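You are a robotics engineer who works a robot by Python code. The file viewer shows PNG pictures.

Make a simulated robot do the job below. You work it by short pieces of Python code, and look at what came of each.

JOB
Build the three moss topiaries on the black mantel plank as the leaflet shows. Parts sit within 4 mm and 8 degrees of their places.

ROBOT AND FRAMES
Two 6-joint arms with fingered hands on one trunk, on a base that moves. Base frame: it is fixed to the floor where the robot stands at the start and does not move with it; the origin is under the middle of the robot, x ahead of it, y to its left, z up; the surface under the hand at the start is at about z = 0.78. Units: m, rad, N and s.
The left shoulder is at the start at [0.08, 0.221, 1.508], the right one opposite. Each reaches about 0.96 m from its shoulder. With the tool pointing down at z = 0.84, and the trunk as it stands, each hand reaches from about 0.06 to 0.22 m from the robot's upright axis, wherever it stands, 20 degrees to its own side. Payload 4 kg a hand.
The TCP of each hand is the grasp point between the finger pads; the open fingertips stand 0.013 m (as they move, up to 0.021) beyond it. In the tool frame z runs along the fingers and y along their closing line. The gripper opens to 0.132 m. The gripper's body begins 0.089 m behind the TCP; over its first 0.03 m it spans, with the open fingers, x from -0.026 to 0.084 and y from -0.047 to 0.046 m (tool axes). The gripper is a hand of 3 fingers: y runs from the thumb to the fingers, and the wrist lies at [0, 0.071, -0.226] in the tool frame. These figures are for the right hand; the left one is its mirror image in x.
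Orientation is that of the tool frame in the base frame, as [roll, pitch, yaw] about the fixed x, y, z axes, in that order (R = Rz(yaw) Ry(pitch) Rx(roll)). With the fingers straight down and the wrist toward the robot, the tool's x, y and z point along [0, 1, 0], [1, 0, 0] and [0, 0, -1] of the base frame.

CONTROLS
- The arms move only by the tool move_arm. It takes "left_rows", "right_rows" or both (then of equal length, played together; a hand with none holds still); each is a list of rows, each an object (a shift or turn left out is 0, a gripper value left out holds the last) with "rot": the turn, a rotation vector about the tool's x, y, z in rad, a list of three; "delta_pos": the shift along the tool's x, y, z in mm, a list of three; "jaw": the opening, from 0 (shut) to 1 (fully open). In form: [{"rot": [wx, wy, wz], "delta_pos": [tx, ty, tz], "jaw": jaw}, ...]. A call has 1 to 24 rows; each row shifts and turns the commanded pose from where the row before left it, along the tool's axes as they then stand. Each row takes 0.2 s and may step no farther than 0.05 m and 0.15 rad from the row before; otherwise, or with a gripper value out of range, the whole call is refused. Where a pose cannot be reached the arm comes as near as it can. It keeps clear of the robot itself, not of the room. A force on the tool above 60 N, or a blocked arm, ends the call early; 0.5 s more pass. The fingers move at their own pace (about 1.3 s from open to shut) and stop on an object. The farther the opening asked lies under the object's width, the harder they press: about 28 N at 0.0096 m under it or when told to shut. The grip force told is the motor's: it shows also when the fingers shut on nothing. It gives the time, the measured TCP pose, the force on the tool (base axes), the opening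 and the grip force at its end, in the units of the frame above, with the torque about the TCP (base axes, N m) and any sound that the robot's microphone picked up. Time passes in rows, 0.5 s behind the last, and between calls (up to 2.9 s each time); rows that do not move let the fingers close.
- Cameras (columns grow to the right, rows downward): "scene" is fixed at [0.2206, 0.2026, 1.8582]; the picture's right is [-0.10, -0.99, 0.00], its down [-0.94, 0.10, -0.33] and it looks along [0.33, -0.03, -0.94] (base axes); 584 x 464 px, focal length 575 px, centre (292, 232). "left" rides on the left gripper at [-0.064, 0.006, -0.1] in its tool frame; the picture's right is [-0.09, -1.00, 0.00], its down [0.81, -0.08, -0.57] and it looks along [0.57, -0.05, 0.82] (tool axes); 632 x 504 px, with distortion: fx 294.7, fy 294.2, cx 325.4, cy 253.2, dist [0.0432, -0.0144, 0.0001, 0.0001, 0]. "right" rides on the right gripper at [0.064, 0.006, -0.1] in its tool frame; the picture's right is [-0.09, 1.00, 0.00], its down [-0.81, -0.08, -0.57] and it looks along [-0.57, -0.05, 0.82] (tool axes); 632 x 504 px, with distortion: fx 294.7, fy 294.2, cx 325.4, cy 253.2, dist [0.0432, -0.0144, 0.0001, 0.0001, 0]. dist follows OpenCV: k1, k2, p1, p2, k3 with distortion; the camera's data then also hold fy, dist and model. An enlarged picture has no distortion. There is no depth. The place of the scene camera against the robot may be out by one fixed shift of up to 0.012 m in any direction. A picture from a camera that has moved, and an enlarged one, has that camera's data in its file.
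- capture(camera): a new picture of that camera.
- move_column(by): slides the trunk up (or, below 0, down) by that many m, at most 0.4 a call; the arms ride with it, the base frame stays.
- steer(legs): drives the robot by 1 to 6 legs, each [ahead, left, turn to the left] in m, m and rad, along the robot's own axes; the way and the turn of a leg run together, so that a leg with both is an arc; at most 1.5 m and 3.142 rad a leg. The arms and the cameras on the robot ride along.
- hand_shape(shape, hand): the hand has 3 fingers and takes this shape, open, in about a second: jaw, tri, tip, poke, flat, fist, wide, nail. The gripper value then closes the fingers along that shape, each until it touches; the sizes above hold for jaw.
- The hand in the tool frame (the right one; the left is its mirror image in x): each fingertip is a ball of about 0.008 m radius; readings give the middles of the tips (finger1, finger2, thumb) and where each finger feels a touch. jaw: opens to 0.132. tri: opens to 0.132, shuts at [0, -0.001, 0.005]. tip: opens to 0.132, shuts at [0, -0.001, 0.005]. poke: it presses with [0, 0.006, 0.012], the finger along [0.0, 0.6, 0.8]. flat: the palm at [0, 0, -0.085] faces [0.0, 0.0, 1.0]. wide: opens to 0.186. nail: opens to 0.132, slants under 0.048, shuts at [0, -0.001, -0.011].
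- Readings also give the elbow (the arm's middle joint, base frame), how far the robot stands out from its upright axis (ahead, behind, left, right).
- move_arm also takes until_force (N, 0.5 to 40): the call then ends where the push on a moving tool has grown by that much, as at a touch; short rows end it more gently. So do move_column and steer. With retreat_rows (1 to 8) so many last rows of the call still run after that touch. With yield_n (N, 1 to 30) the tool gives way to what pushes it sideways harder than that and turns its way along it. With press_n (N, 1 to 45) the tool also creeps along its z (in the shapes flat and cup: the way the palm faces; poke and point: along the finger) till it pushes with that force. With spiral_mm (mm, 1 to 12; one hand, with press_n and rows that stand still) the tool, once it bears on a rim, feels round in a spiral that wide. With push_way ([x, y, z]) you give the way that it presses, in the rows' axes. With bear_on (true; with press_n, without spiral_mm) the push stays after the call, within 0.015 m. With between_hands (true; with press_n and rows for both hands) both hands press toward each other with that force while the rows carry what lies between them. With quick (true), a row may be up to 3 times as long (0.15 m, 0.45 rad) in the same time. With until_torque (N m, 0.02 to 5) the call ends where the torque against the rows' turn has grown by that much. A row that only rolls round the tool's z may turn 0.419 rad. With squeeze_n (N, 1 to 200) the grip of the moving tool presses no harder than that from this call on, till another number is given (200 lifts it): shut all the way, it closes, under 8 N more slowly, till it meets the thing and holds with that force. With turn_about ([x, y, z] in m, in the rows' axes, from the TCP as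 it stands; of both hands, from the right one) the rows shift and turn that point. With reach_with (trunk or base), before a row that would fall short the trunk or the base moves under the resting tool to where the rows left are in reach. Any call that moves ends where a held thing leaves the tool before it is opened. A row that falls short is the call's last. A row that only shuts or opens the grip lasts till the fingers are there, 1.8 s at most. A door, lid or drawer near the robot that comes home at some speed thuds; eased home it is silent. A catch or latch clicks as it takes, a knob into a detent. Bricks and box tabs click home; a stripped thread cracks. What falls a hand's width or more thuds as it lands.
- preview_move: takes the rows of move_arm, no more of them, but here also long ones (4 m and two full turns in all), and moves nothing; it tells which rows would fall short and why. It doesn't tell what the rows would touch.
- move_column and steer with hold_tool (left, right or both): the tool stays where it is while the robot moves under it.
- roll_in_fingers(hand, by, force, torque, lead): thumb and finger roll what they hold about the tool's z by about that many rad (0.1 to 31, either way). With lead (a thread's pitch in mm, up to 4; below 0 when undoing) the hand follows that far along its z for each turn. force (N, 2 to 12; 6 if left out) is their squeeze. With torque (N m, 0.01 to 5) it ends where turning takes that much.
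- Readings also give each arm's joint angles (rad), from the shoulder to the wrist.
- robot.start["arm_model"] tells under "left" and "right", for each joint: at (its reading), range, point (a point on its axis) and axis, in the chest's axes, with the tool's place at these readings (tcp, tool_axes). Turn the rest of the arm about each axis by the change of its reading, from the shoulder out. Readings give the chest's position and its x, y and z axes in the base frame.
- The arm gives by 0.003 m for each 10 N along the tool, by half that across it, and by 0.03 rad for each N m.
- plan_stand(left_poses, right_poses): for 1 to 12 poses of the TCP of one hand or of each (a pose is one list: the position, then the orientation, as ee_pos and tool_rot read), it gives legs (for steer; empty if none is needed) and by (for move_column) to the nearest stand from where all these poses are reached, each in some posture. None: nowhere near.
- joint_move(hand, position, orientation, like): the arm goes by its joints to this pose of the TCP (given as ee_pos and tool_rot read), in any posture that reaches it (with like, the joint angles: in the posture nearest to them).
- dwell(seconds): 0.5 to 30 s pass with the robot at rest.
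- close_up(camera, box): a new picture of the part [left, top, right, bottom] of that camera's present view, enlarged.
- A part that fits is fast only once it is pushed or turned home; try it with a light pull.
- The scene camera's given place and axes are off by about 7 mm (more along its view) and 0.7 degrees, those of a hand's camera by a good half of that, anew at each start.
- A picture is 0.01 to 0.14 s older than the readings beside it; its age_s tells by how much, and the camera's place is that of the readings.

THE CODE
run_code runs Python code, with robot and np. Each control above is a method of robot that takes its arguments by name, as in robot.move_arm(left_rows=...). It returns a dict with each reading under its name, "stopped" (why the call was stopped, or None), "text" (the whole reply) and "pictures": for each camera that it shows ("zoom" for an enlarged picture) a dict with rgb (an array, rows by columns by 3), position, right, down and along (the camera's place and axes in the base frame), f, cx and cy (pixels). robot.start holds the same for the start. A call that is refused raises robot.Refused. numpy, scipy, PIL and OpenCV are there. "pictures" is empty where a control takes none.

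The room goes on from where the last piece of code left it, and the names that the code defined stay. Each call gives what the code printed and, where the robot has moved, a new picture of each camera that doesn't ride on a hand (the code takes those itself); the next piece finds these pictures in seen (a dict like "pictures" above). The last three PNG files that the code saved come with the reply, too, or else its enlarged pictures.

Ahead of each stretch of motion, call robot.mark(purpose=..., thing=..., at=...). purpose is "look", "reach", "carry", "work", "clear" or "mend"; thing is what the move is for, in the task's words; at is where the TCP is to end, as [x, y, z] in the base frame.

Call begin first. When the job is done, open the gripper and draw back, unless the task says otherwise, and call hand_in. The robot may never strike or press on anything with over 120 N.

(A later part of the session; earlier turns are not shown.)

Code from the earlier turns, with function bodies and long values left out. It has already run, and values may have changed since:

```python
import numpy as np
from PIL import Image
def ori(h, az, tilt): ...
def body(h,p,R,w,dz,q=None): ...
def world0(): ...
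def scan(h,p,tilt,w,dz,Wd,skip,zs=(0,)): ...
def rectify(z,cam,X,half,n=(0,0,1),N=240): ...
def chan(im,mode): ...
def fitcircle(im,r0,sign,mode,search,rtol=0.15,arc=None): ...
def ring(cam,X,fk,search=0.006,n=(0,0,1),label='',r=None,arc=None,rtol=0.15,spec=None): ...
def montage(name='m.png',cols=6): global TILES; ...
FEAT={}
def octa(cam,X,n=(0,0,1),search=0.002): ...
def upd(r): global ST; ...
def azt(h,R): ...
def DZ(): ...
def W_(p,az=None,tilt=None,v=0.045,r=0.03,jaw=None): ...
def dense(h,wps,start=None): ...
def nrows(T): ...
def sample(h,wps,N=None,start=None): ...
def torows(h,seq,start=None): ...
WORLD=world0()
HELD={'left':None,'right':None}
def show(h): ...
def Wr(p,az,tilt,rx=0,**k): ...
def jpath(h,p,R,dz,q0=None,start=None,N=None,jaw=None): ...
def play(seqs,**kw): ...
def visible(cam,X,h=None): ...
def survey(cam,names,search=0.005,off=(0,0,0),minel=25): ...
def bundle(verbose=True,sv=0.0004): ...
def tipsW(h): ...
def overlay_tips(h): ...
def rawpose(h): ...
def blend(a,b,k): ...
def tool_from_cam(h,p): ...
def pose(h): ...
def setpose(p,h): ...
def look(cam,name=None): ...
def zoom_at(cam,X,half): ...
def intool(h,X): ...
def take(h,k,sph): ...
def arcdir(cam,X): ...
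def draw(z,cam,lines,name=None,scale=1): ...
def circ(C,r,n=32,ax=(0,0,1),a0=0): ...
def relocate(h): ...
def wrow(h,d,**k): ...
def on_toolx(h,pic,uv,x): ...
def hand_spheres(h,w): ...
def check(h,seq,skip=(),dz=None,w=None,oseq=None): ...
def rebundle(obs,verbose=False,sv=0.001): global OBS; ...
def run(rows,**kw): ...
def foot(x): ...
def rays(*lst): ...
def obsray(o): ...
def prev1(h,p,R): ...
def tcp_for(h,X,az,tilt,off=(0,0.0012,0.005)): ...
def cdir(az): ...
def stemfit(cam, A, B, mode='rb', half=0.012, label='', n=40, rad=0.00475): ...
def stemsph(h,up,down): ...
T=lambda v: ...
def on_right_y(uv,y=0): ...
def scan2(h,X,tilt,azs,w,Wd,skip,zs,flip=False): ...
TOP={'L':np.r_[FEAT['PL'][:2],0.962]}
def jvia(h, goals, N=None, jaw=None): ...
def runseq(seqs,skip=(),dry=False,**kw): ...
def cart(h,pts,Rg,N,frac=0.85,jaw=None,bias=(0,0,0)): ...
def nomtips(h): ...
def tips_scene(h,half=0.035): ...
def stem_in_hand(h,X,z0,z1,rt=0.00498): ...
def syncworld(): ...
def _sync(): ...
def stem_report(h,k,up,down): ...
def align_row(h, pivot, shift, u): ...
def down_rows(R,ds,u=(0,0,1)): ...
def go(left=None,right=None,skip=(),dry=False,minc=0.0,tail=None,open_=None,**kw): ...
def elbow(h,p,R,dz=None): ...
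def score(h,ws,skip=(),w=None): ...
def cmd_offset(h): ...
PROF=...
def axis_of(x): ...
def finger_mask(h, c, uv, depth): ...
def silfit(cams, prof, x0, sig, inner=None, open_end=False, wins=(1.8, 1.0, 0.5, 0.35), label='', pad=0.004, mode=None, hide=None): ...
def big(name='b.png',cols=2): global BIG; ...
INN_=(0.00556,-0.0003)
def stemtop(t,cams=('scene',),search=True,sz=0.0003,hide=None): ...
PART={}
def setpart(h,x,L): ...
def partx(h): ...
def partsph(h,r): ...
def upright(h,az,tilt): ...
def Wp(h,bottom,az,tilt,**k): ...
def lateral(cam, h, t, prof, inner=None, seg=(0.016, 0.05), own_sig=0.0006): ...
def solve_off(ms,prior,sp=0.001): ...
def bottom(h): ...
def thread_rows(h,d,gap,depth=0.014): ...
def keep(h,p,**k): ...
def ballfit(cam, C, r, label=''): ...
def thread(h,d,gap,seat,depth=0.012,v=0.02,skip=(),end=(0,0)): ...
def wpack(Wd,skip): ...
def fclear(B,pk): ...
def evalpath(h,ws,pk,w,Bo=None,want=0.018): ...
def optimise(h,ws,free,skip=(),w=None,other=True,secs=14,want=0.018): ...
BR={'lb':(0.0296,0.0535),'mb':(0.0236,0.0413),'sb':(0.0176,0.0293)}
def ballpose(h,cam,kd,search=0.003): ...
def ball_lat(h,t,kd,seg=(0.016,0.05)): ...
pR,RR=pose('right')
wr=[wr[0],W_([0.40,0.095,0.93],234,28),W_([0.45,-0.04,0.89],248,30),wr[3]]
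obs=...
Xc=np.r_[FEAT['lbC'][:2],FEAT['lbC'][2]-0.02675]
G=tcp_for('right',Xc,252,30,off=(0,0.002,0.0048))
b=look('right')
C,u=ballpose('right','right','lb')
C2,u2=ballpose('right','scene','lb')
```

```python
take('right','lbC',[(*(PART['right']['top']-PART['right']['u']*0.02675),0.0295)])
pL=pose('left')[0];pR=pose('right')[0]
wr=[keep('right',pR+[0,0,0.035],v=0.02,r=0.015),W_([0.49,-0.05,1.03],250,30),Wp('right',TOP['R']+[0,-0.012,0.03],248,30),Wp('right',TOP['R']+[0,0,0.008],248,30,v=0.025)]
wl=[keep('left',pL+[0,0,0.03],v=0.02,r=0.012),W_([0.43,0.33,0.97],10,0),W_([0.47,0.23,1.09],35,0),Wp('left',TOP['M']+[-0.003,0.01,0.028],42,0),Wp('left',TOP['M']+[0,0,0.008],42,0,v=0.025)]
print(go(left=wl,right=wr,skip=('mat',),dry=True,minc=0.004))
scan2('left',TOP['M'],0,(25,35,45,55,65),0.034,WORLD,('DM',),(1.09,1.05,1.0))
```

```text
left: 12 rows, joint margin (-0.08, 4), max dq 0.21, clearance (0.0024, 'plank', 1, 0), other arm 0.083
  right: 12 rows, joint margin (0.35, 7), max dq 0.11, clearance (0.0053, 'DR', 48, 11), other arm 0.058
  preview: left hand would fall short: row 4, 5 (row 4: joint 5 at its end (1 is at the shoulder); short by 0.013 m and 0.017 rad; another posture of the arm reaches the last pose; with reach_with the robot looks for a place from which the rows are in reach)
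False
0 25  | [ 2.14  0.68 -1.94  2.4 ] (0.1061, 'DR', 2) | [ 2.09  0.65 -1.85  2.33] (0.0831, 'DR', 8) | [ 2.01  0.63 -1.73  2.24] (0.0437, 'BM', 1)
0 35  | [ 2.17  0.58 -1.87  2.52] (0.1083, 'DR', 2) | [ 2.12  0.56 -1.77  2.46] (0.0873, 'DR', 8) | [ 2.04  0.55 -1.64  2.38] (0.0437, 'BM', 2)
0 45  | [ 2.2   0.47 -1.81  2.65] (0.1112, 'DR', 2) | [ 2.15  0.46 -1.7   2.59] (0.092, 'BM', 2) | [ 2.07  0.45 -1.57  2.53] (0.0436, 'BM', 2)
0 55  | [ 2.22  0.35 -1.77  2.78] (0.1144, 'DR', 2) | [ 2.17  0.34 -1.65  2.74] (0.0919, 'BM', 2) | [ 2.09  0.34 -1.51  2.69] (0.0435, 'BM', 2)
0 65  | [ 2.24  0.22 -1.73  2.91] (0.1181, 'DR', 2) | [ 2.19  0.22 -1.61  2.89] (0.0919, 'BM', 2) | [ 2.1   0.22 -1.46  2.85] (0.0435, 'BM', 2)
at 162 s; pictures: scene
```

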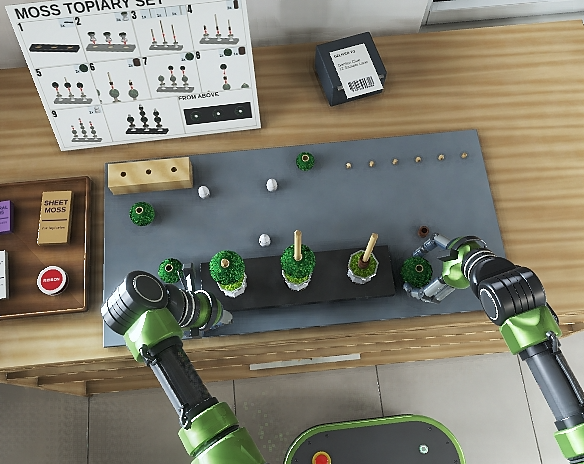

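```python
wl=[keep('left',pL+[0,0,0.028],v=0.02,r=0.012),W_([0.425,0.335,0.92],35,0),W_([0.46,0.26,1.06],50,0),Wp('left',TOP['M']+[-0.003,0.01,0.028],45,0),Wp('left',TOP['M']+[0,0,0.008],45,0,v=0.025)]
wl=optimise('left',wl,[1,2],skip=('mat',),secs=14,other=False)
print(go(left=wl,right=wr,skip=('mat','plank'),dry=True,minc=0.004))
```

```text
opt left 399 {'rows': 9.6, 'clear': 0.0024, 'lack': 0.0024, 'margin': 0.12, 'elbow': 1.0, 'other': 1.0} [([0.446, 0.24, 0.964], 29, 0), ([0.457, 0.217, 1.061], 39, 0)]
  left: 12 rows, joint margin (0.11, 1), max dq 0.21, clearance (0.0075, 'DM', 48, 11), other arm 0.082
  right: 12 rows, joint margin (0.35, 7), max dq 0.11, clearance (0.0053, 'DR', 48, 11), other arm 0.060
  preview: every row is in reach
True
at 162 s; pictures: scene
```

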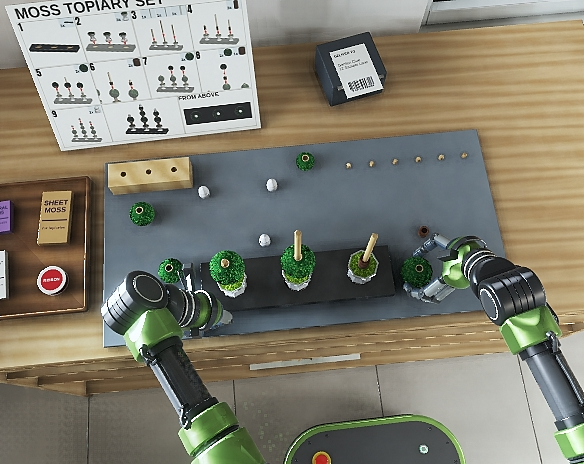

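```python
robot.mark(purpose='carry',thing='third large moss ball to the right stem (left hand brings a short sleeve to the middle stem)',at=[float(x) for x in wr[-1]['p']])
r=go(left=wl,right=wr,skip=('mat','plank'),minc=0.004)
TILES=[];BIG=[]
look('scene');a=look('left');b=look('right');Image.fromarray(np.hstack([a['rgb'],b['rgb']])).save('b.png')
C,u=ballpose('right','scene','lb');B=C-u*0.02675;pr=(TOP['R']-B)[:2];m=ball_lat('right','R','lb');print(pr*1000,pr@m[0]*1000)
montage('a.png')
```

```text
left: 12 rows, joint margin (0.11, 1), max dq 0.21, clearance (0.0075, 'DM', 48, 11), other arm 0.082
  right: 12 rows, joint margin (0.35, 7), max dq 0.11, clearance (0.0053, 'DR', 48, 11), other arm 0.060
  left p [0.5017 0.1574 1.0958] az 45.0 tilt -0.1 side -0.1 F [0.0, 0.1, 0.2] w 0.0095 gf 7.3 dz -0.049
    innov mm [0.7 1.6 2.3]
  right p [0.5003 0.0371 1.06  ] az 248.0 tilt 30.1 side 0.0 F [-0.4, -0.6, -0.2] w 0.0498 gf 7.4 dz -0.049
    innov mm [-0.4  2.3  0.4]
  ball right in scene centre off [-0.58 -1.46  0.  ] r 29.30 n 78 ring r 7.18 q 1.00 tilt deg [-1.  0.]
  right: across [ 0.8943 -0.4474] -> 0.79 mm; stem r 4.98 off map 1.00; ball r 29.85 off [ 0.58 -0.4  -0.18]
[0.3585 0.9404] -0.10012792844210683
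at 166 s; pictures: scene, b.png, a.png
```

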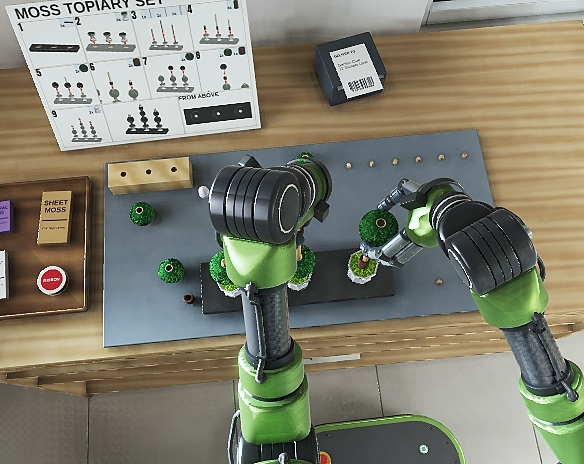

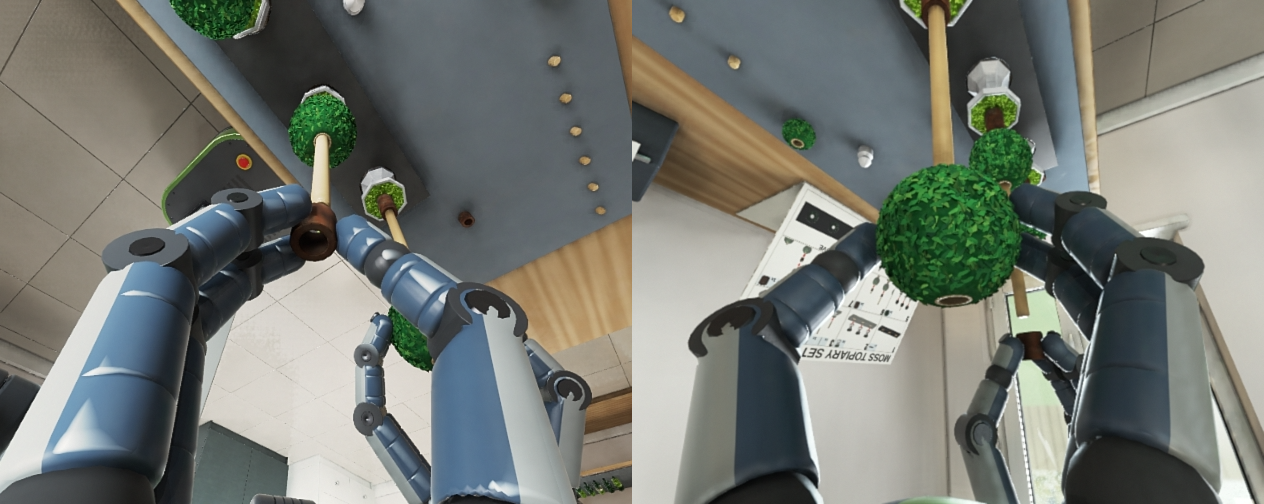

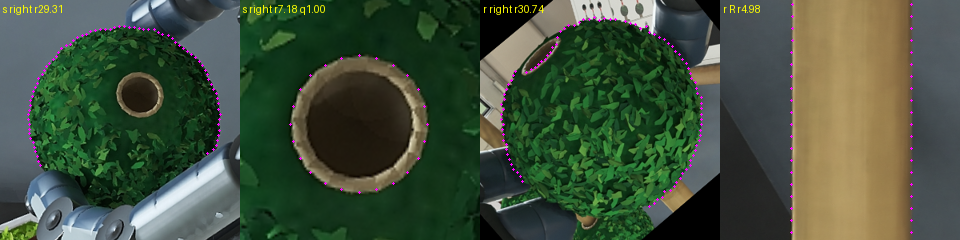

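```python
dR=solve_off([m],pr,sp=0.0004);print('dR',dR*1000)
TILES=[];BIG=[]
m1=lateral('left','left','M',PROF['ss'],INN_);setpart('left',m1[2],0.018)
m2=lateral('right','left','M',PROF['ss'],None,seg=(0.004,0.02))
dL=solve_off([m1,m2],TOP['M']-bottom('left'),sp=0.0015);print('dL',dL*1000)
big('b.png');montage('a.png')
```

```text
dR [0.9292 0.6548]
  fit left part in left top [0.4996 0.1597 1.0981] tilt deg [-0.6  1.5] moved mm [-0.4  0.3  0.6] inliers [(0.91, 90)]
  left: across [-0.7327  0.6805] -> -1.50 mm; stem r 4.52, stem off map -0.93; by map [ 0.2173 -0.6104 -9.0917]
  in hand left top [-0.0871  2.7835 -2.5289] u [-0.0134  0.025  -0.9996] bottom [ 0.1539  2.334  15.4639]
  fit left part in right top [0.5    0.1599 1.098 ] tilt deg [0.2 2.6] moved mm [ 0.4  0.2 -0.1] inliers [(0.93, 83)]
  right: across [ 0.9747 -0.2234] -> 1.96 mm; stem r 4.85, stem off map 1.80; by map [ 0.0485 -0.516  -8.961 ]
dL [ 1.8764 -0.2475]
at 166 s; pictures: b.png, a.png
```

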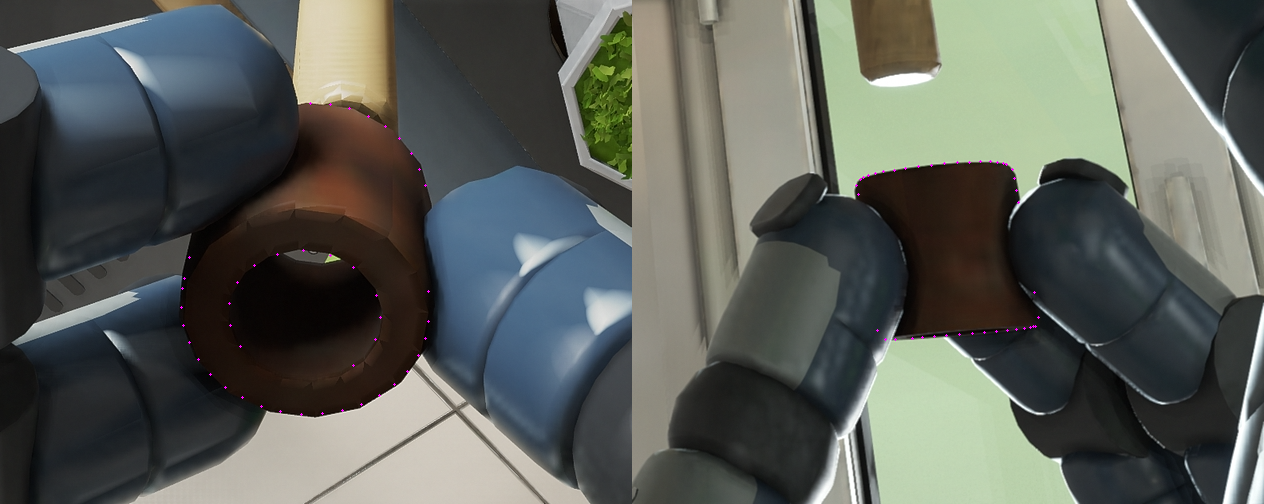

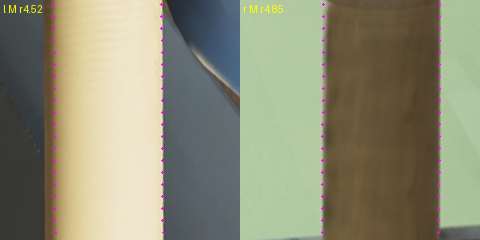

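```python
dL=solve_off([(m1[0],-0.0019),m2],TOP['M']-bottom('left'),sp=0.0015);print(dL*1000)
robot.mark(purpose='carry',thing='third large moss ball down the right stem',at=[0.501,0.0375,0.928])
ok=thread('right',dR,bottom('right')[2]-TOP['R'][2],0.8975,v=0.018,skip=('DR','SR'),end=(0.0003,-0.0003));print(ok,bottom('right'))
TILES=[];look('scene');a=look('left');b=look('right');Image.fromarray(np.hstack([a['rgb'],b['rgb']])).save('b.png')
```

```text
[ 1.758  -0.9038]
  right p [0.501  0.0378 1.0399] az 248.0 tilt 30.0 side 0.0 F [0.3, 0.4, -0.2] w 0.0498 gf 7.2 dz -0.049
  right: 8 rows, joint margin (0.48, 0), max dq 0.05, clearance (0.0332, 'TR', 48, 7), other arm 0.088
  right p [0.5014 0.0378 0.9284] az 247.9 tilt 30.0 side 0.0 F [-0.8, 0.8, -0.2] w 0.0499 gf 6.9 dz -0.049
    innov mm [ 0.3  2.1 -0.4]
True [0.5003 0.0406 0.8975]
at 169 s; pictures: scene, b.png
```

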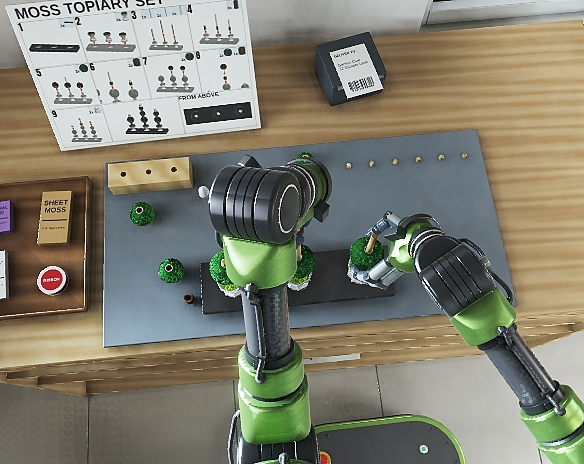

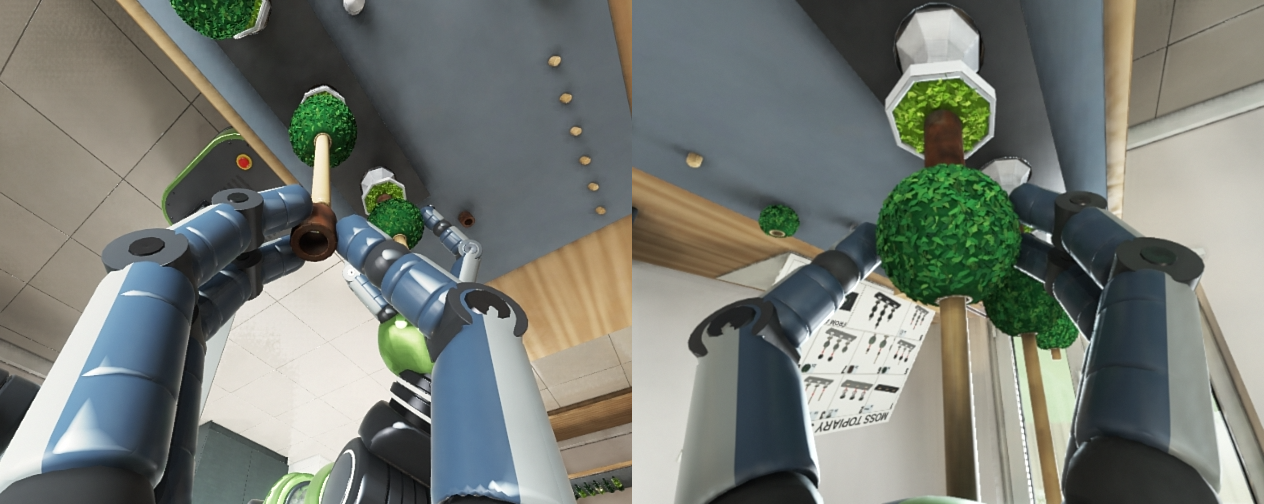

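```python
HELD['right']=None;WORLD['BR']=[('sph',(*FEAT['PR'][:2],0.923),0.0296)]
pR,RR=pose('right')
G=tcp_for('right',[*FEAT['ssC'][:2],0.832],252,0,off=(0,0.0025,0.0045))
wr=[keep('right',pR-RR[:,2]*0.035+[0,-0.01,0],v=0.025,r=0.02),W_([0.52,-0.06,0.93],250,18,jaw=0.05),W_(G+[0,0,0.025],252,0,jaw=0.036),W_(G,252,0,v=0.03)]
if go(right=wr,open_=0.076,skip=('mat',),dry=True,minc=0.007):
    robot.mark(purpose='reach',thing='short sleeve for the right tree',at=[float(x) for x in G])
    r=go(right=wr,open_=0.076,skip=('mat',),minc=0.007)
    TILES=[];BIG=[];look('scene');a=look('left');b=look('right');Image.fromarray(np.hstack([a['rgb'],b['rgb']])).save('b.png')
    obs=survey('right',['ssC'])
    x=stemtop('R');print(x,(x-TOP['R'])*1000)
    m1b=lateral('left','left','M',PROF['ss'],INN_)
    montage('a.png')
```

```text
right: 8 rows, joint margin (0.59, 5), max dq 0.18, clearance (0.005, 'BR', 1, 1), other arm 0.125
  preview: every row is in reach
at 169 s; pictures: scene
```

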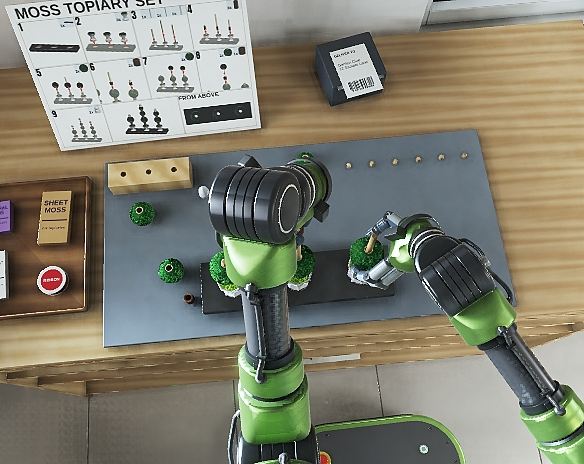

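```python
wr=[keep('right',pR-RR[:,2]*0.03+[-0.006,-0.018,0],v=0.025,r=0.02),W_([0.50,-0.045,0.94],250,22),W_(G+[0,0,0.03],252,0,jaw=0.036),W_(G,252,0,v=0.03)]
if go(right=wr,open_=0.076,skip=('mat',),dry=True,minc=0.007):
    robot.mark(purpose='reach',thing='short sleeve for the right tree',at=[float(x) for x in G])
    r=go(right=wr,open_=0.076,skip=('mat',),minc=0.007)
    TILES=[];BIG=[];look('scene');a=look('left');b=look('right');Image.fromarray(np.hstack([a['rgb'],b['rgb']])).save('b.png')
    obs=survey('right',['ssC'])
    x=stemtop('R');print(x,(x-TOP['R'])*1000)
    m1b=lateral('left','left','M',PROF['ss'],INN_)
    montage('a.png')
```

```text
right: 8 rows, joint margin (0.59, 1), max dq 0.18, clearance (0.0087, 'BR', 1, 0), other arm 0.127
  preview: every row is in reach
  right: 8 rows, joint margin (0.59, 1), max dq 0.18, clearance (0.0087, 'BR', 1, 0), other arm 0.127
  right p [ 0.5715 -0.0977  0.8365] az 252.1 tilt 0.0 side 0.0 F [0.9, -0.6, -0.3] w 0.0358 gf 0.1 dz -0.049
    innov mm [-0.3  1.7 -0.2]
  right ssC [ 0.57   -0.0982  0.806 ] d [ 0.7943 -0.8331] r 5.61 q 0.81
  fit stem R top [0.4996 0.0392 1.021 ] tilt deg [-0.3  0.1] moved mm [ 0.7 -0.1  0. ] inliers [(1.0, 62)]
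[0.4996 0.0392 1.021 ] [ 0.2122 -0.0819  0.0129]
  fit left part in left top [0.4997 0.1598 1.0988] tilt deg [-0.8  1.1] moved mm [ 0.1 -0.1  0.4] inliers [(0.93, 101)]
  left: across [-0.7347  0.6784] -> -1.79 mm; stem r 4.57, stem off map -1.13; by map [ 0.0616 -0.8972 -9.7618]
at 172 s; pictures: scene, b.png, a.png
```

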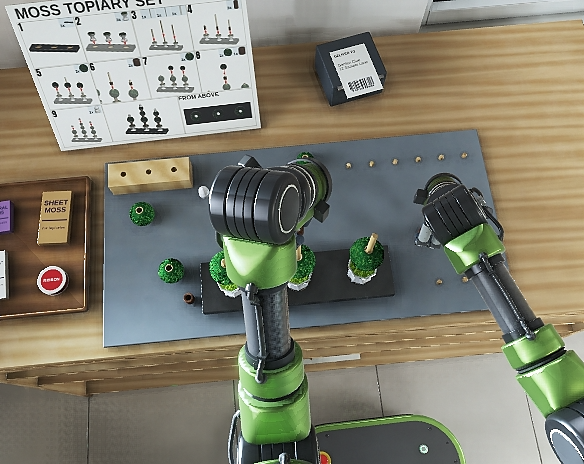

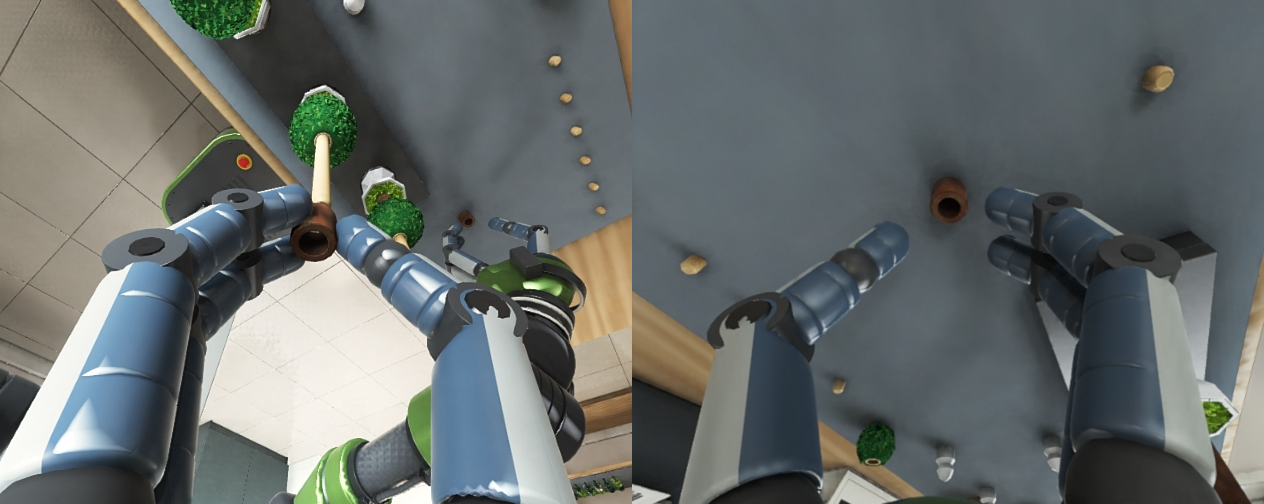

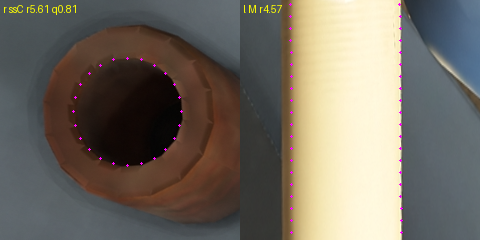

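```python
TOP['R']=x;rebundle(obs)
setpart('left',(m1[2]+m1b[2])/2,0.018)
robot.mark(purpose='carry',thing='short sleeve onto the middle stem',at=[0.503,0.1565,0.996])
r=run({'left':thread_rows('left',(0.00185,-0.0011),bottom('left')[2]-TOP['M'][2],0.012)},until_force=3);show('left');print(r['stopped'],bottom('left'))
a=look('left');z=zoom_at('left',partx('left')[:3],0.03);Image.fromarray(np.hstack([a['rgb'],np.array(Image.fromarray(z['rgb']).resize((632,504)))])).save('b.png')
```

```text
relocate right [ 0.1  0.1  0.1 -0.6  0.7 -0.1]
  in hand left top [-0.0384  2.6423 -2.639 ] u [-0.0098  0.0239 -0.9997] bottom [ 0.1388  2.2126 15.355 ]
  left p [0.5034 0.1564 1.0744] az 45.0 tilt -0.6 side 1.4 F [0.2, 0.9, -0.6] w 0.0095 gf 7.3 dz -0.049
None [0.5016 0.1582 1.0591]
at 174 s; pictures: scene, b.png
```

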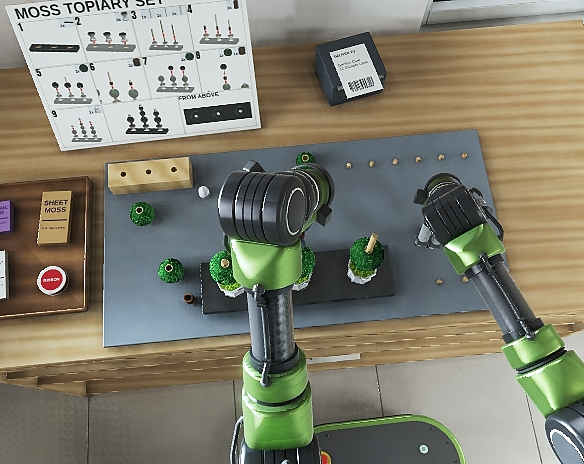

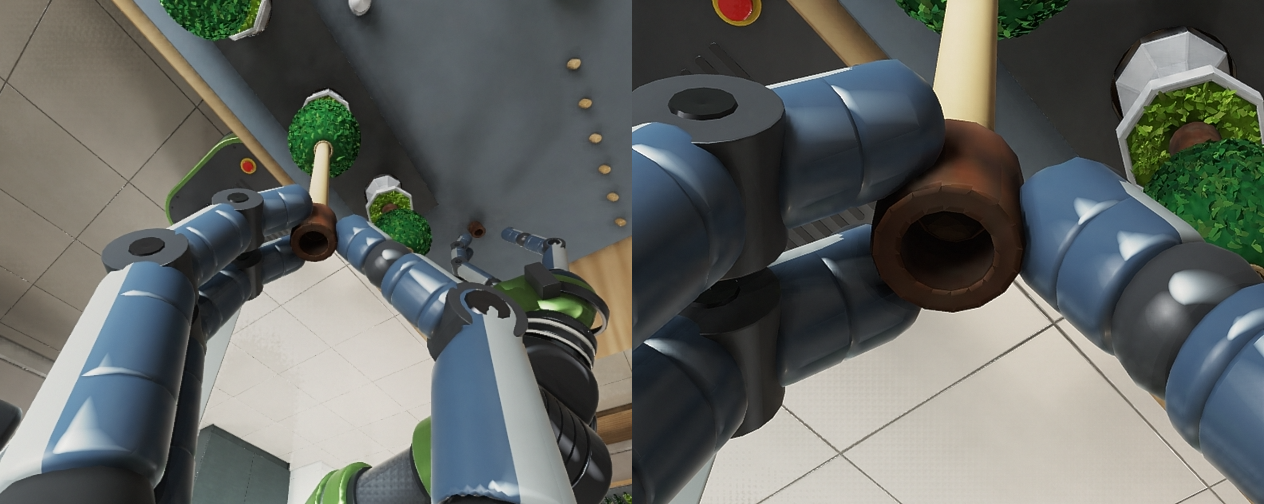

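```python
pL=pose('left')[0]
G=tcp_for('right',[*FEAT['ssC'][:2],0.7995],252,0,off=(0,0.0025,0.0045))
wl=[keep('left',[pL[0]+0.0004,pL[1]+0.0002,0.997],v=0.02)];wr=[W_(G,252,0,v=0.02)]
robot.mark(purpose='carry',thing='short sleeve down the middle stem (right hand grips the second short sleeve)',at=[float(x) for x in wl[-1]['p']])
r=go(left=wl,right=wr,skip=('mat','DM','ssC'),minc=0.002)
if not r['stopped']:
    r=run({'right':[{'jaw':0}]},squeeze_n=7);show('right')
a=look('left');b=look('right');Image.fromarray(np.hstack([a['rgb'],b['rgb']])).save('b.png')
Wd=dict(WORLD)
for tl in(-53,-30,0,25):
    print('tilt',tl)
    for k in('mbA','mbB'):
        X=[*FEAT[k][:2],0.8135];print('  ',k,scan('left',X,tl,0.066,DZ(),Wd,(k,'mat'),zs=(0,0.04)))
    for t in 'MR':print('  ',t,'  ',scan('left',[*TOP[t][:2],0],tl,0.064,DZ(),Wd,('D'+t,),zs=(TOP[t][2]+0.035,0.992)))
```

```text
left: 6 rows, joint margin (0.26, 0), max dq 0.05, clearance (0.0279, 'BM', 48, 5), other arm 0.145
  right: 6 rows, joint margin (0.63, 0), max dq 0.02, clearance (0.0439, 'plank', 7, 5), other arm 0.138
  left p [0.5037 0.1566 0.997 ] az 45.0 tilt -0.6 side 1.3 F [0.5, -1.1, 0.0] w 0.0095 gf 7.2 dz -0.049
    innov mm [-0.1 -0.8 -0. ]
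  right p [ 0.5717 -0.0983  0.8039] az 252.0 tilt 0.0 side 0.0 F [-0.9, -0.6, -0.3] w 0.0361 gf 0.0 dz -0.049
    innov mm [ 0.4 -1.  -0.8]
  right p [ 0.5718 -0.0983  0.8039] az 252.0 tilt 0.0 side 0.0 F [-0.7, 0.7, -0.3] w 0.0114 gf 6.8 dz -0.049
tilt -53
   mbA 000xx. xxx... ...... ....10 
   mbB 6332x. ...... ...... ...... 
   M    6666.. ...... ...... ....66 
   R    6666.. .6.... ...... ...566 
tilt -30
   mbA 001xxx ..00xx ...... ....10 
   mbB 66420x .x.... ...... ...... 
   M    66666. ..6... ...... .....6 
   R    6666.. 66.... ...... ....66 
tilt 0
   mbA 012542 0.1000 0002.. ...... 
   mbB ....0x x.0136 ...... ...... 
   M    ..777. .777.. ...... ...... 
   R    7777.. 6777.. ...... ...... 
tilt 25
   mbA ...442 10.x00 0x0xx. ...... 
   mbB ...... ...246 642... ...... 
   M    ...6.. .77777 ...... ...... 
   R    .666.. x26666 ...... ......
at 177 s; pictures: scene, b.png
```

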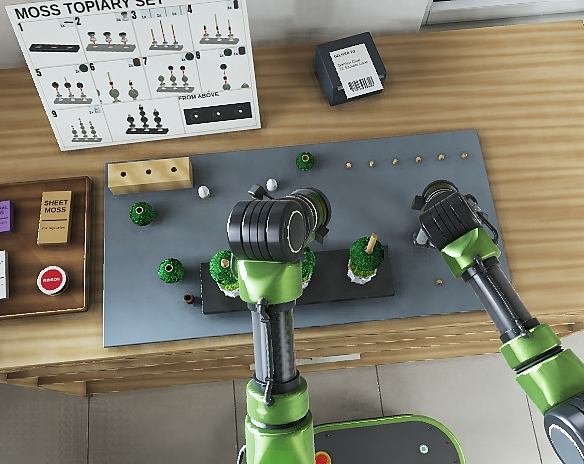

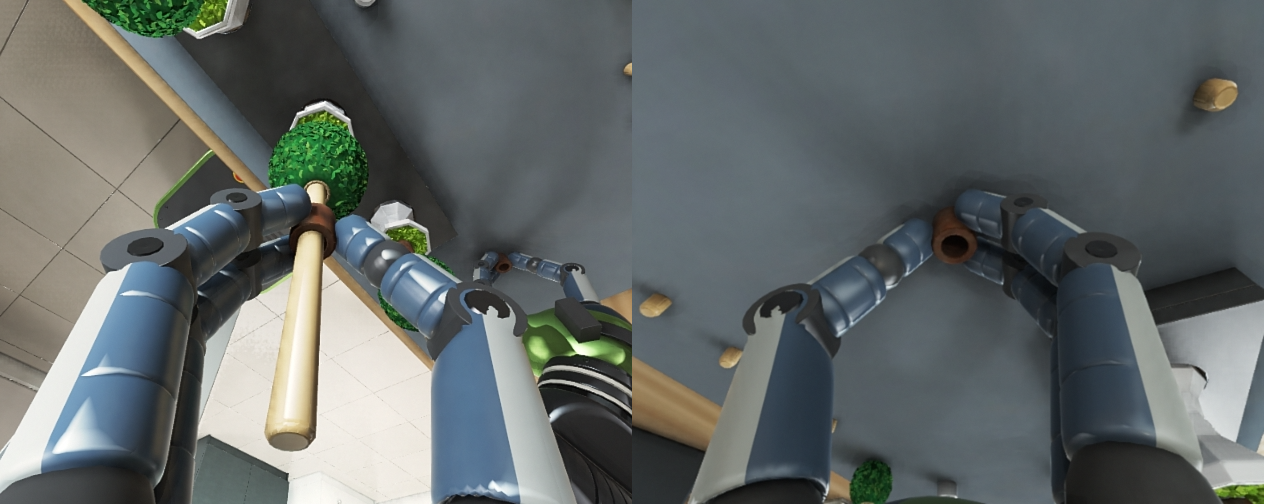

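```python
HELD['left']=None;WORLD['S2M']=[(*FEAT['PM'][:2],0.0092,0.9495,0.9675)]
setpart('right',np.r_[FEAT['ssC'],0,0],0.018)
TILES=[];BIG=[];x=silfit(['right'],PROF['ss'],partx('right'),[0.0006,0.0006,0.0004,0.02,0.02],inner=INN_,label='ss',pad=0.006);setpart('right',x,0.018)
take('right','ssC',partsph('right',0.0095))
pL,RL=pose('left');pR=pose('right')[0]
XB=np.r_[FEAT['mbB'][:2],FEAT['mbB'][2]-0.02065]
scan2('left',XB,-53,(350,0,10,20),0.066,WORLD,('mbB','mat'),(XB[2],XB[2]+0.04))
GB=tcp_for('left',XB+[-0.015,0,0.04],0,-53,off=(0,0.002,0.0048))
wl=[keep('left',pL+cdir(45)*0.04+[0,0,0.012],v=0.025,r=0.02),W_([0.60,0.31,0.99],25,-20,jaw=0.066),W_(GB+[-0.005,-0.01,0.04],3,-50),W_(GB,0,-53,v=0.03)]
wr=[keep('right',pR+[0,0,0.028],v=0.02,r=0.012),W_([0.54,-0.04,1.02],250,0),Wp('right',TOP['R']+[0.004,-0.01,0.028],248,0),Wp('right',TOP['R']+[0,0,0.008],248,0,v=0.025)]
print(go(left=wl,right=wr,open_={'left':0.036},skip=('mat',),dry=True,minc=0.004))
big('b.png')
```

```text
in hand right top [-0.1701  2.6141 -2.1476] u [-0.0006  0.0004 -1.    ] bottom [-0.1589  2.6066 15.8524]
  fit ss top [ 0.5682 -0.0975  0.8064] tilt deg [-1.8  1.8] moved mm [-1.1 -0.1  0.3] inliers [(0.82, 102)]
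  in hand right top [ 0.232   3.671  -2.4803] u [-0.0199  0.04   -0.999 ] bottom [ 0.5898  2.951  15.5018]
-53 350  | none | [ 0.63  1.1  -1.46  0.06] (0.044, 'block', 1)
-53 0  | [ 0.55  1.19 -1.24  0.03] (0.0298, 'mbA', 21) | [ 0.87  1.14 -1.33  0.23] (0.0494, 'block', 1)
-53 10  | [ 0.78  1.23 -1.09  0.2 ] (0.0182, 'mbA', 27) | [ 1.02  1.15 -1.15  0.37] (0.0443, 'block', 2)
-53 20  | [ 0.9   1.24 -0.9   0.34] (0.0116, 'mbA', 27) | [ 1.11  1.14 -0.96  0.51] (0.038, 'block', 2)
  left: 13 rows, joint margin (0.41, 1), max dq 0.27, clearance (0.0088, 'DM', 0, 0), other arm 0.153
  right: 13 rows, joint margin (0.24, 10), max dq 0.09, clearance (0.0075, 'DR', 48, 12), other arm 0.149
  preview: every row is in reach
True
at 177 s; pictures: scene, b.png
```

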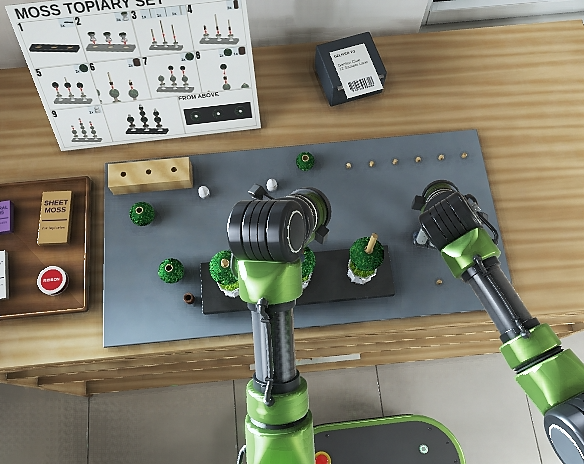

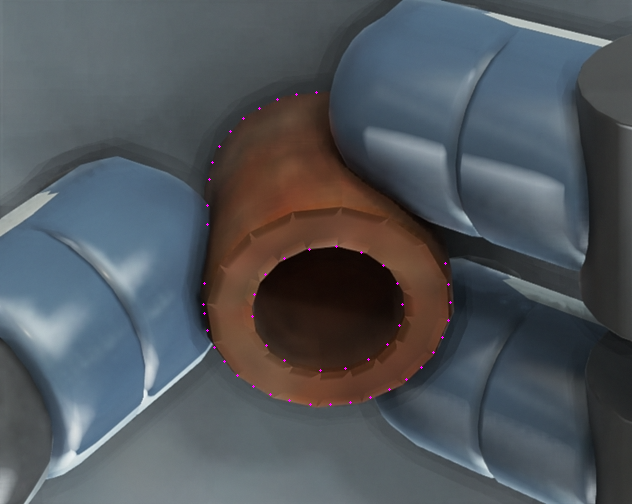

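```python
GB=tcp_for('left',XB+[-0.015,0,0.04],8,-53,off=(0,0.002,0.0048))
wl=[keep('left',pL+cdir(45)*0.04+[0,0,0.012],v=0.025,r=0.02),W_([0.60,0.31,0.99],28,-20,jaw=0.066),W_(GB+[-0.005,-0.01,0.04],10,-50),W_(GB,8,-53,v=0.03)]
robot.mark(purpose='carry',thing='second short sleeve to the right stem (left hand goes to a mid-size moss ball)',at=[float(x) for x in wr[-1]['p']])
r=go(left=wl,right=wr,open_={'left':0.036},skip=('mat',),minc=0.004)
TILES=[];BIG=[];look('scene');a=look('left');b=look('right');Image.fromarray(np.hstack([a['rgb'],b['rgb']])).save('b.png')
obsL=survey('left',['mbB','mbA','sb'])
m1=lateral('right','right','R',PROF['ss'],INN_,seg=(0.018,0.045))
x=stemtop('M');print(x,(x-TOP['M'])*1000)
montage('a.png');big('c.png')
```

```text
left: 13 rows, joint margin (0.41, 1), max dq 0.27, clearance (0.0088, 'DM', 0, 0), other arm 0.152
  right: 13 rows, joint margin (0.24, 10), max dq 0.09, clearance (0.0075, 'DR', 48, 12), other arm 0.148
  left p [0.6467 0.444  0.8521] az 8.0 tilt -52.9 side 0.0 F [-0.4, -0.6, -0.2] w 0.0654 gf 0.2 dz -0.049
    innov mm [ 0.4 -1.1  1.2]
  right p [0.5031 0.0383 1.0442] az 247.9 tilt 1.1 side 2.3 F [0.5, 0.5, -0.6] w 0.0078 gf 7.4 dz -0.049
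    innov mm [ 0.3  0.4 -0.7]
  left mbB [0.6649 0.4468 0.8295] d [-0.2123 -0.0898] r 7.15 q 1.00
  fit right part in right top [0.4991 0.0386 1.0465] tilt deg [-0.4 -1.6] moved mm [-0.5 -0.8 -0.3] inliers [(0.88, 96)]
  right: across [ 0.9095 -0.4157] -> 0.19 mm; stem r 4.98, stem off map 0.00; by map [ 0.2997  0.1991 -7.5012]
  fit stem M top [0.5001 0.1586 1.071 ] tilt deg [-0.5 -0.1] moved mm [0.7 0.3 0. ] inliers [(1.0, 61)]
[0.5001 0.1586 1.071 ] [ 0.0537 -0.0074  0.011 ]
at 182 s; pictures: scene, b.png, a.png, c.png
```

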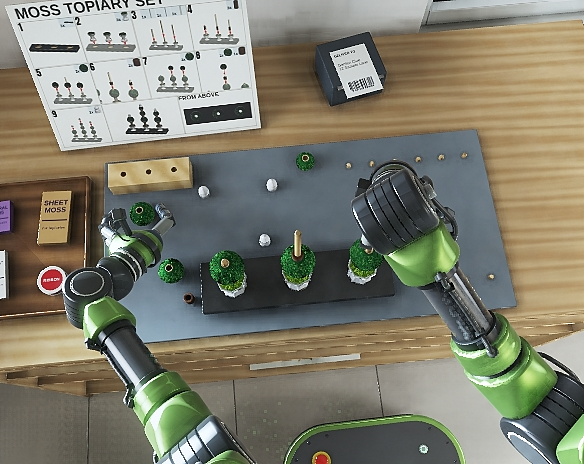

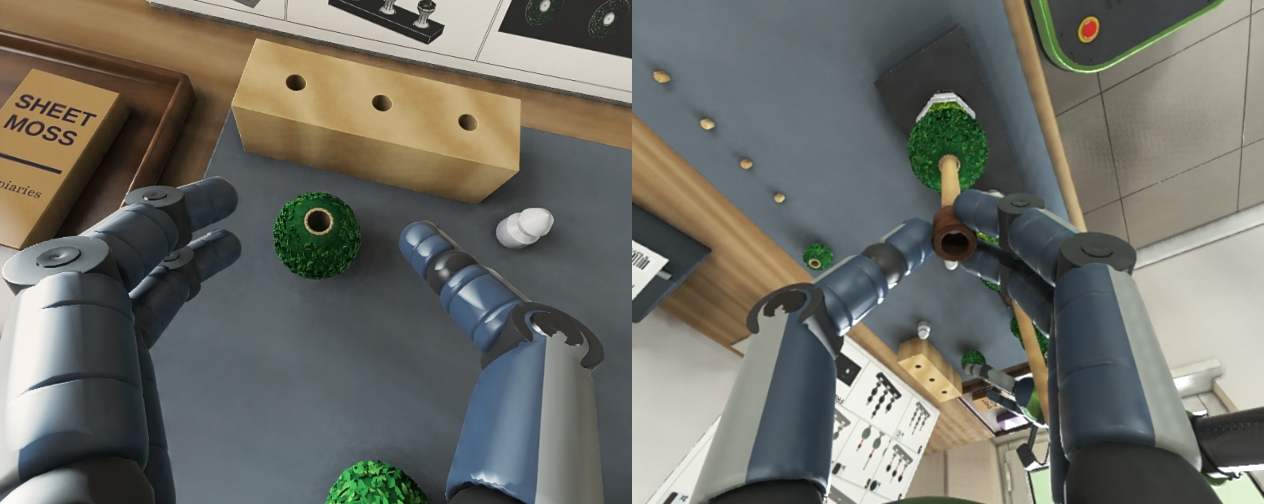

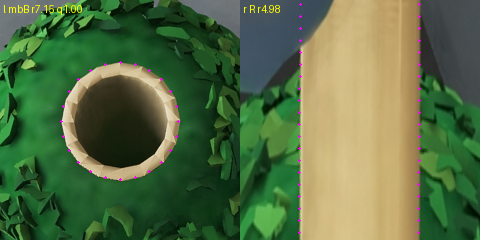

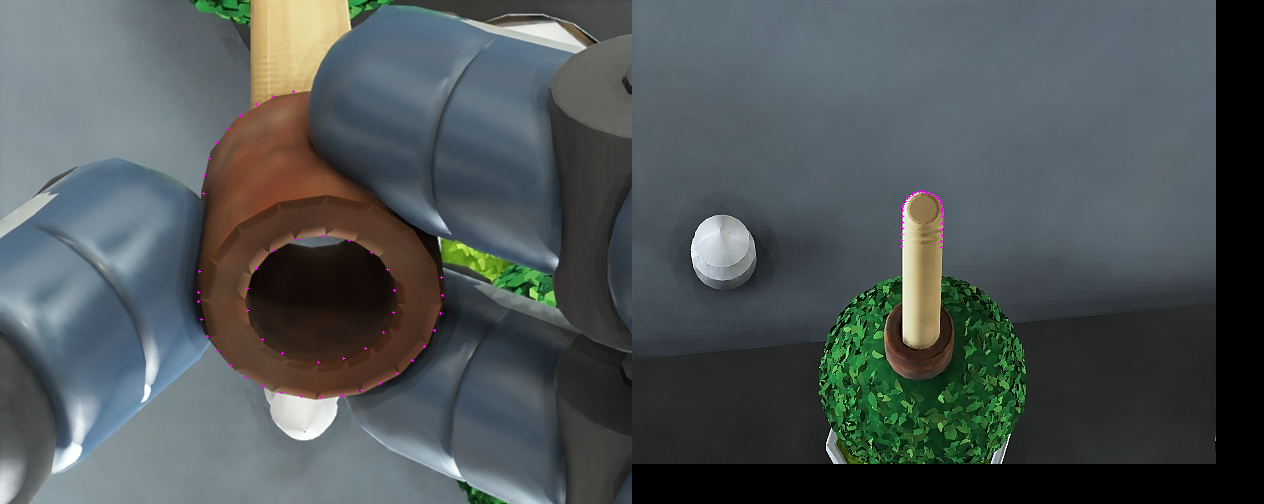

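```python
TILES=[];setpart('right',m1[2],0.018)
def stem_at(t,z):
    b=FEAT['P'+t];return b+(TOP[t]-b)*(z-b[2])/(TOP[t][2]-b[2])
X=stem_at('R',0.9497);g=ring('right',X,'ball',0.003,label='R');print((g['C']-X)*1000,g['r'],g['q'])
Xb=stem_at('R',0.923);Cb,r_,n,o=ballfit('right',Xb,BR['lb'][0],'R');dd=Cb-o;Cb=o+dd*(Xb[2]-o[2])/dd[2];print((Cb-Xb)*1000,r_,n)
print((TOP['R']-bottom('right'))*1000)
montage('a.png')
```

```text
in hand right top [ 1.209   3.8529 -2.184 ] u [ 0.0109  0.0354 -0.9993] bottom [ 1.0122  3.2158 15.8036]
[0.3494 1.33   0.    ] 0.007182633483794457 0.7333333333333333
[0.2646 1.4225 0.    ] 0.02970430329222277 106
[ 0.2997  0.1991 -7.5012]
at 182 s; pictures: a.png
```

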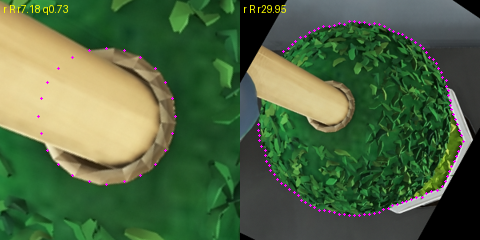

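```python
rebundle(obsL)
robot.mark(purpose='carry',thing='second short sleeve onto the right stem',at=[0.504,0.04,0.967])
r=run({'right':thread_rows('right',(0.0008,0.0014),bottom('right')[2]-TOP['R'][2],0.012)},until_force=3);show('right');print(r['stopped'],bottom('right'))
if not r['stopped']:
    pR=pose('right')[0];XB=np.r_[FEAT['mbB'][:2],FEAT['mbB'][2]-0.02065]
    GB=tcp_for('left',XB,8,-53,off=(0,0.002,0.0048))
    wr=[keep('right',pR+[0.0001,0,0.951-bottom('right')[2]],v=0.016)];wl=[W_(GB,8,-53,v=0.02)]
    print(go(left=wl,right=wr,skip=('mat','DR','mbB','BR'),dry=True,minc=0.003))
    B_,_=body('left',GB,ori('left',8,-53),0.066,DZ());print('lowest',(B_[:,2]-B_[:,3]).min());B_,_=body('left',GB,ori('left',8,-53),0.039,DZ());print('lowest',(B_[:,2]-B_[:,3]).min())
b=look('right');Image.fromarray(b['rgb']).save('b.png')
```

```text
relocate left [ 0.  -0.   0.   0.1  0.1  0.1]
  right p [0.5041 0.0402 1.0247] az 247.9 tilt -0.6 side 2.0 F [0.1, 1.4, 0.1] w 0.008 gf 6.9 dz -0.049
None [0.5002 0.0406 1.009 ]
  left: 6 rows, joint margin (0.71, 5), max dq 0.07, clearance (0.0198, 'mbA', 27, 5), other arm 0.235
  right: 6 rows, joint margin (0.3, 0), max dq 0.03, clearance (0.0545, 'SR', 48, 5), other arm 0.235
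  preview: every row is in reach
True
lowest 0.7910908498761063
lowest 0.7910908498761063
at 184 s; pictures: scene, b.png
```

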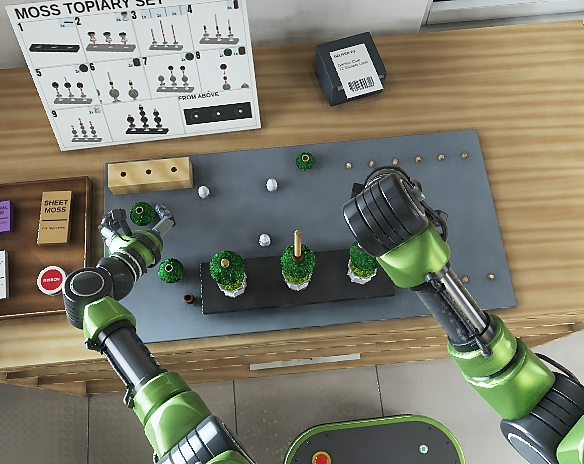

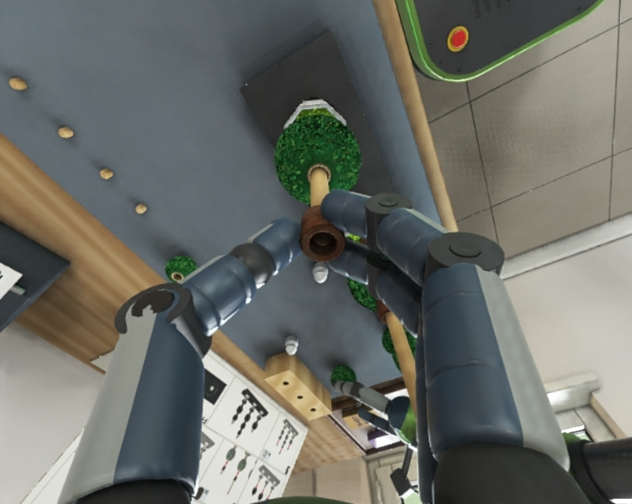

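```python
wl=[W_(GB+[0,0,0.0007],8,-53,v=0.02)]
robot.mark(purpose='carry',thing='second short sleeve down the right stem (left hand grips a mid-size moss ball)',at=[float(x) for x in wr[-1]['p']])
r=go(left=wl,right=wr,skip=('mat','DR','mbB','BR'),minc=0.003)
if not r['stopped']:
    r=run({'left':[{'jaw':0}],'right':[{'jaw':0.036/0.132}]},squeeze_n=7);show('left');show('right')
    HELD['right']=None;WORLD['S2R']=[(*FEAT['PR'][:2],0.0092,0.9495,0.9675)]
    setpart('left',np.r_[FEAT['mbB'],0,0],0.0413)
TILES=[];look('scene');a=look('left');b=look('right');Image.fromarray(np.hstack([a['rgb'],b['rgb']])).save('b.png')
C,u=ballpose('left','left','mb');C2,u2=ballpose('left','scene','mb');print(C,C2);montage('a.png')
```

```text
left: 6 rows, joint margin (0.71, 5), max dq 0.07, clearance (0.0204, 'mbA', 27, 5), other arm 0.235
  right: 6 rows, joint margin (0.3, 0), max dq 0.03, clearance (0.0545, 'SR', 48, 5), other arm 0.235
  left p [0.6616 0.4444 0.8122] az 8.0 tilt -53.0 side 0.0 F [1.1, -0.1, 0.3] w 0.0654 gf 0.0 dz -0.049
    innov mm [-0.   0.8 -1.8]
  right p [0.5043 0.0403 0.9665] az 247.9 tilt -0.6 side 2.1 F [-1.1, 0.4, 0.1] w 0.008 gf 6.4 dz -0.049
    innov mm [ 1.1  0.3 -1.5]
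  left p [0.6616 0.4445 0.8121] az 8.0 tilt -53.0 side 0.0 F [0.2, 0.6, -0.8] w 0.0397 gf 7.0 dz -0.049
  right p [0.5044 0.0403 0.9665] az 247.9 tilt -0.7 side 2.1 F [1.2, 0.5, -0.6] w 0.0357 gf 0.1 dz -0.049
  in hand left top [-16.116    1.8869  -7.3704] u [-0.7984  0.0001 -0.6022] bottom [16.857   1.882  17.4986]
  ball left in left centre off [ 1.08 -0.6   0.  ] r 24.32 n 108 ring r 7.31 q 1.00 tilt deg [-0.5  0.5]
  ball left in scene centre off [-0.45 -0.47  0.  ] r 24.11 n 76 ring r 7.19 q 0.82 tilt deg [-1.   0.3]
[0.6662 0.4463 0.8087] [0.6647 0.4464 0.8087]
at 187 s; pictures: scene, b.png, a.png
```

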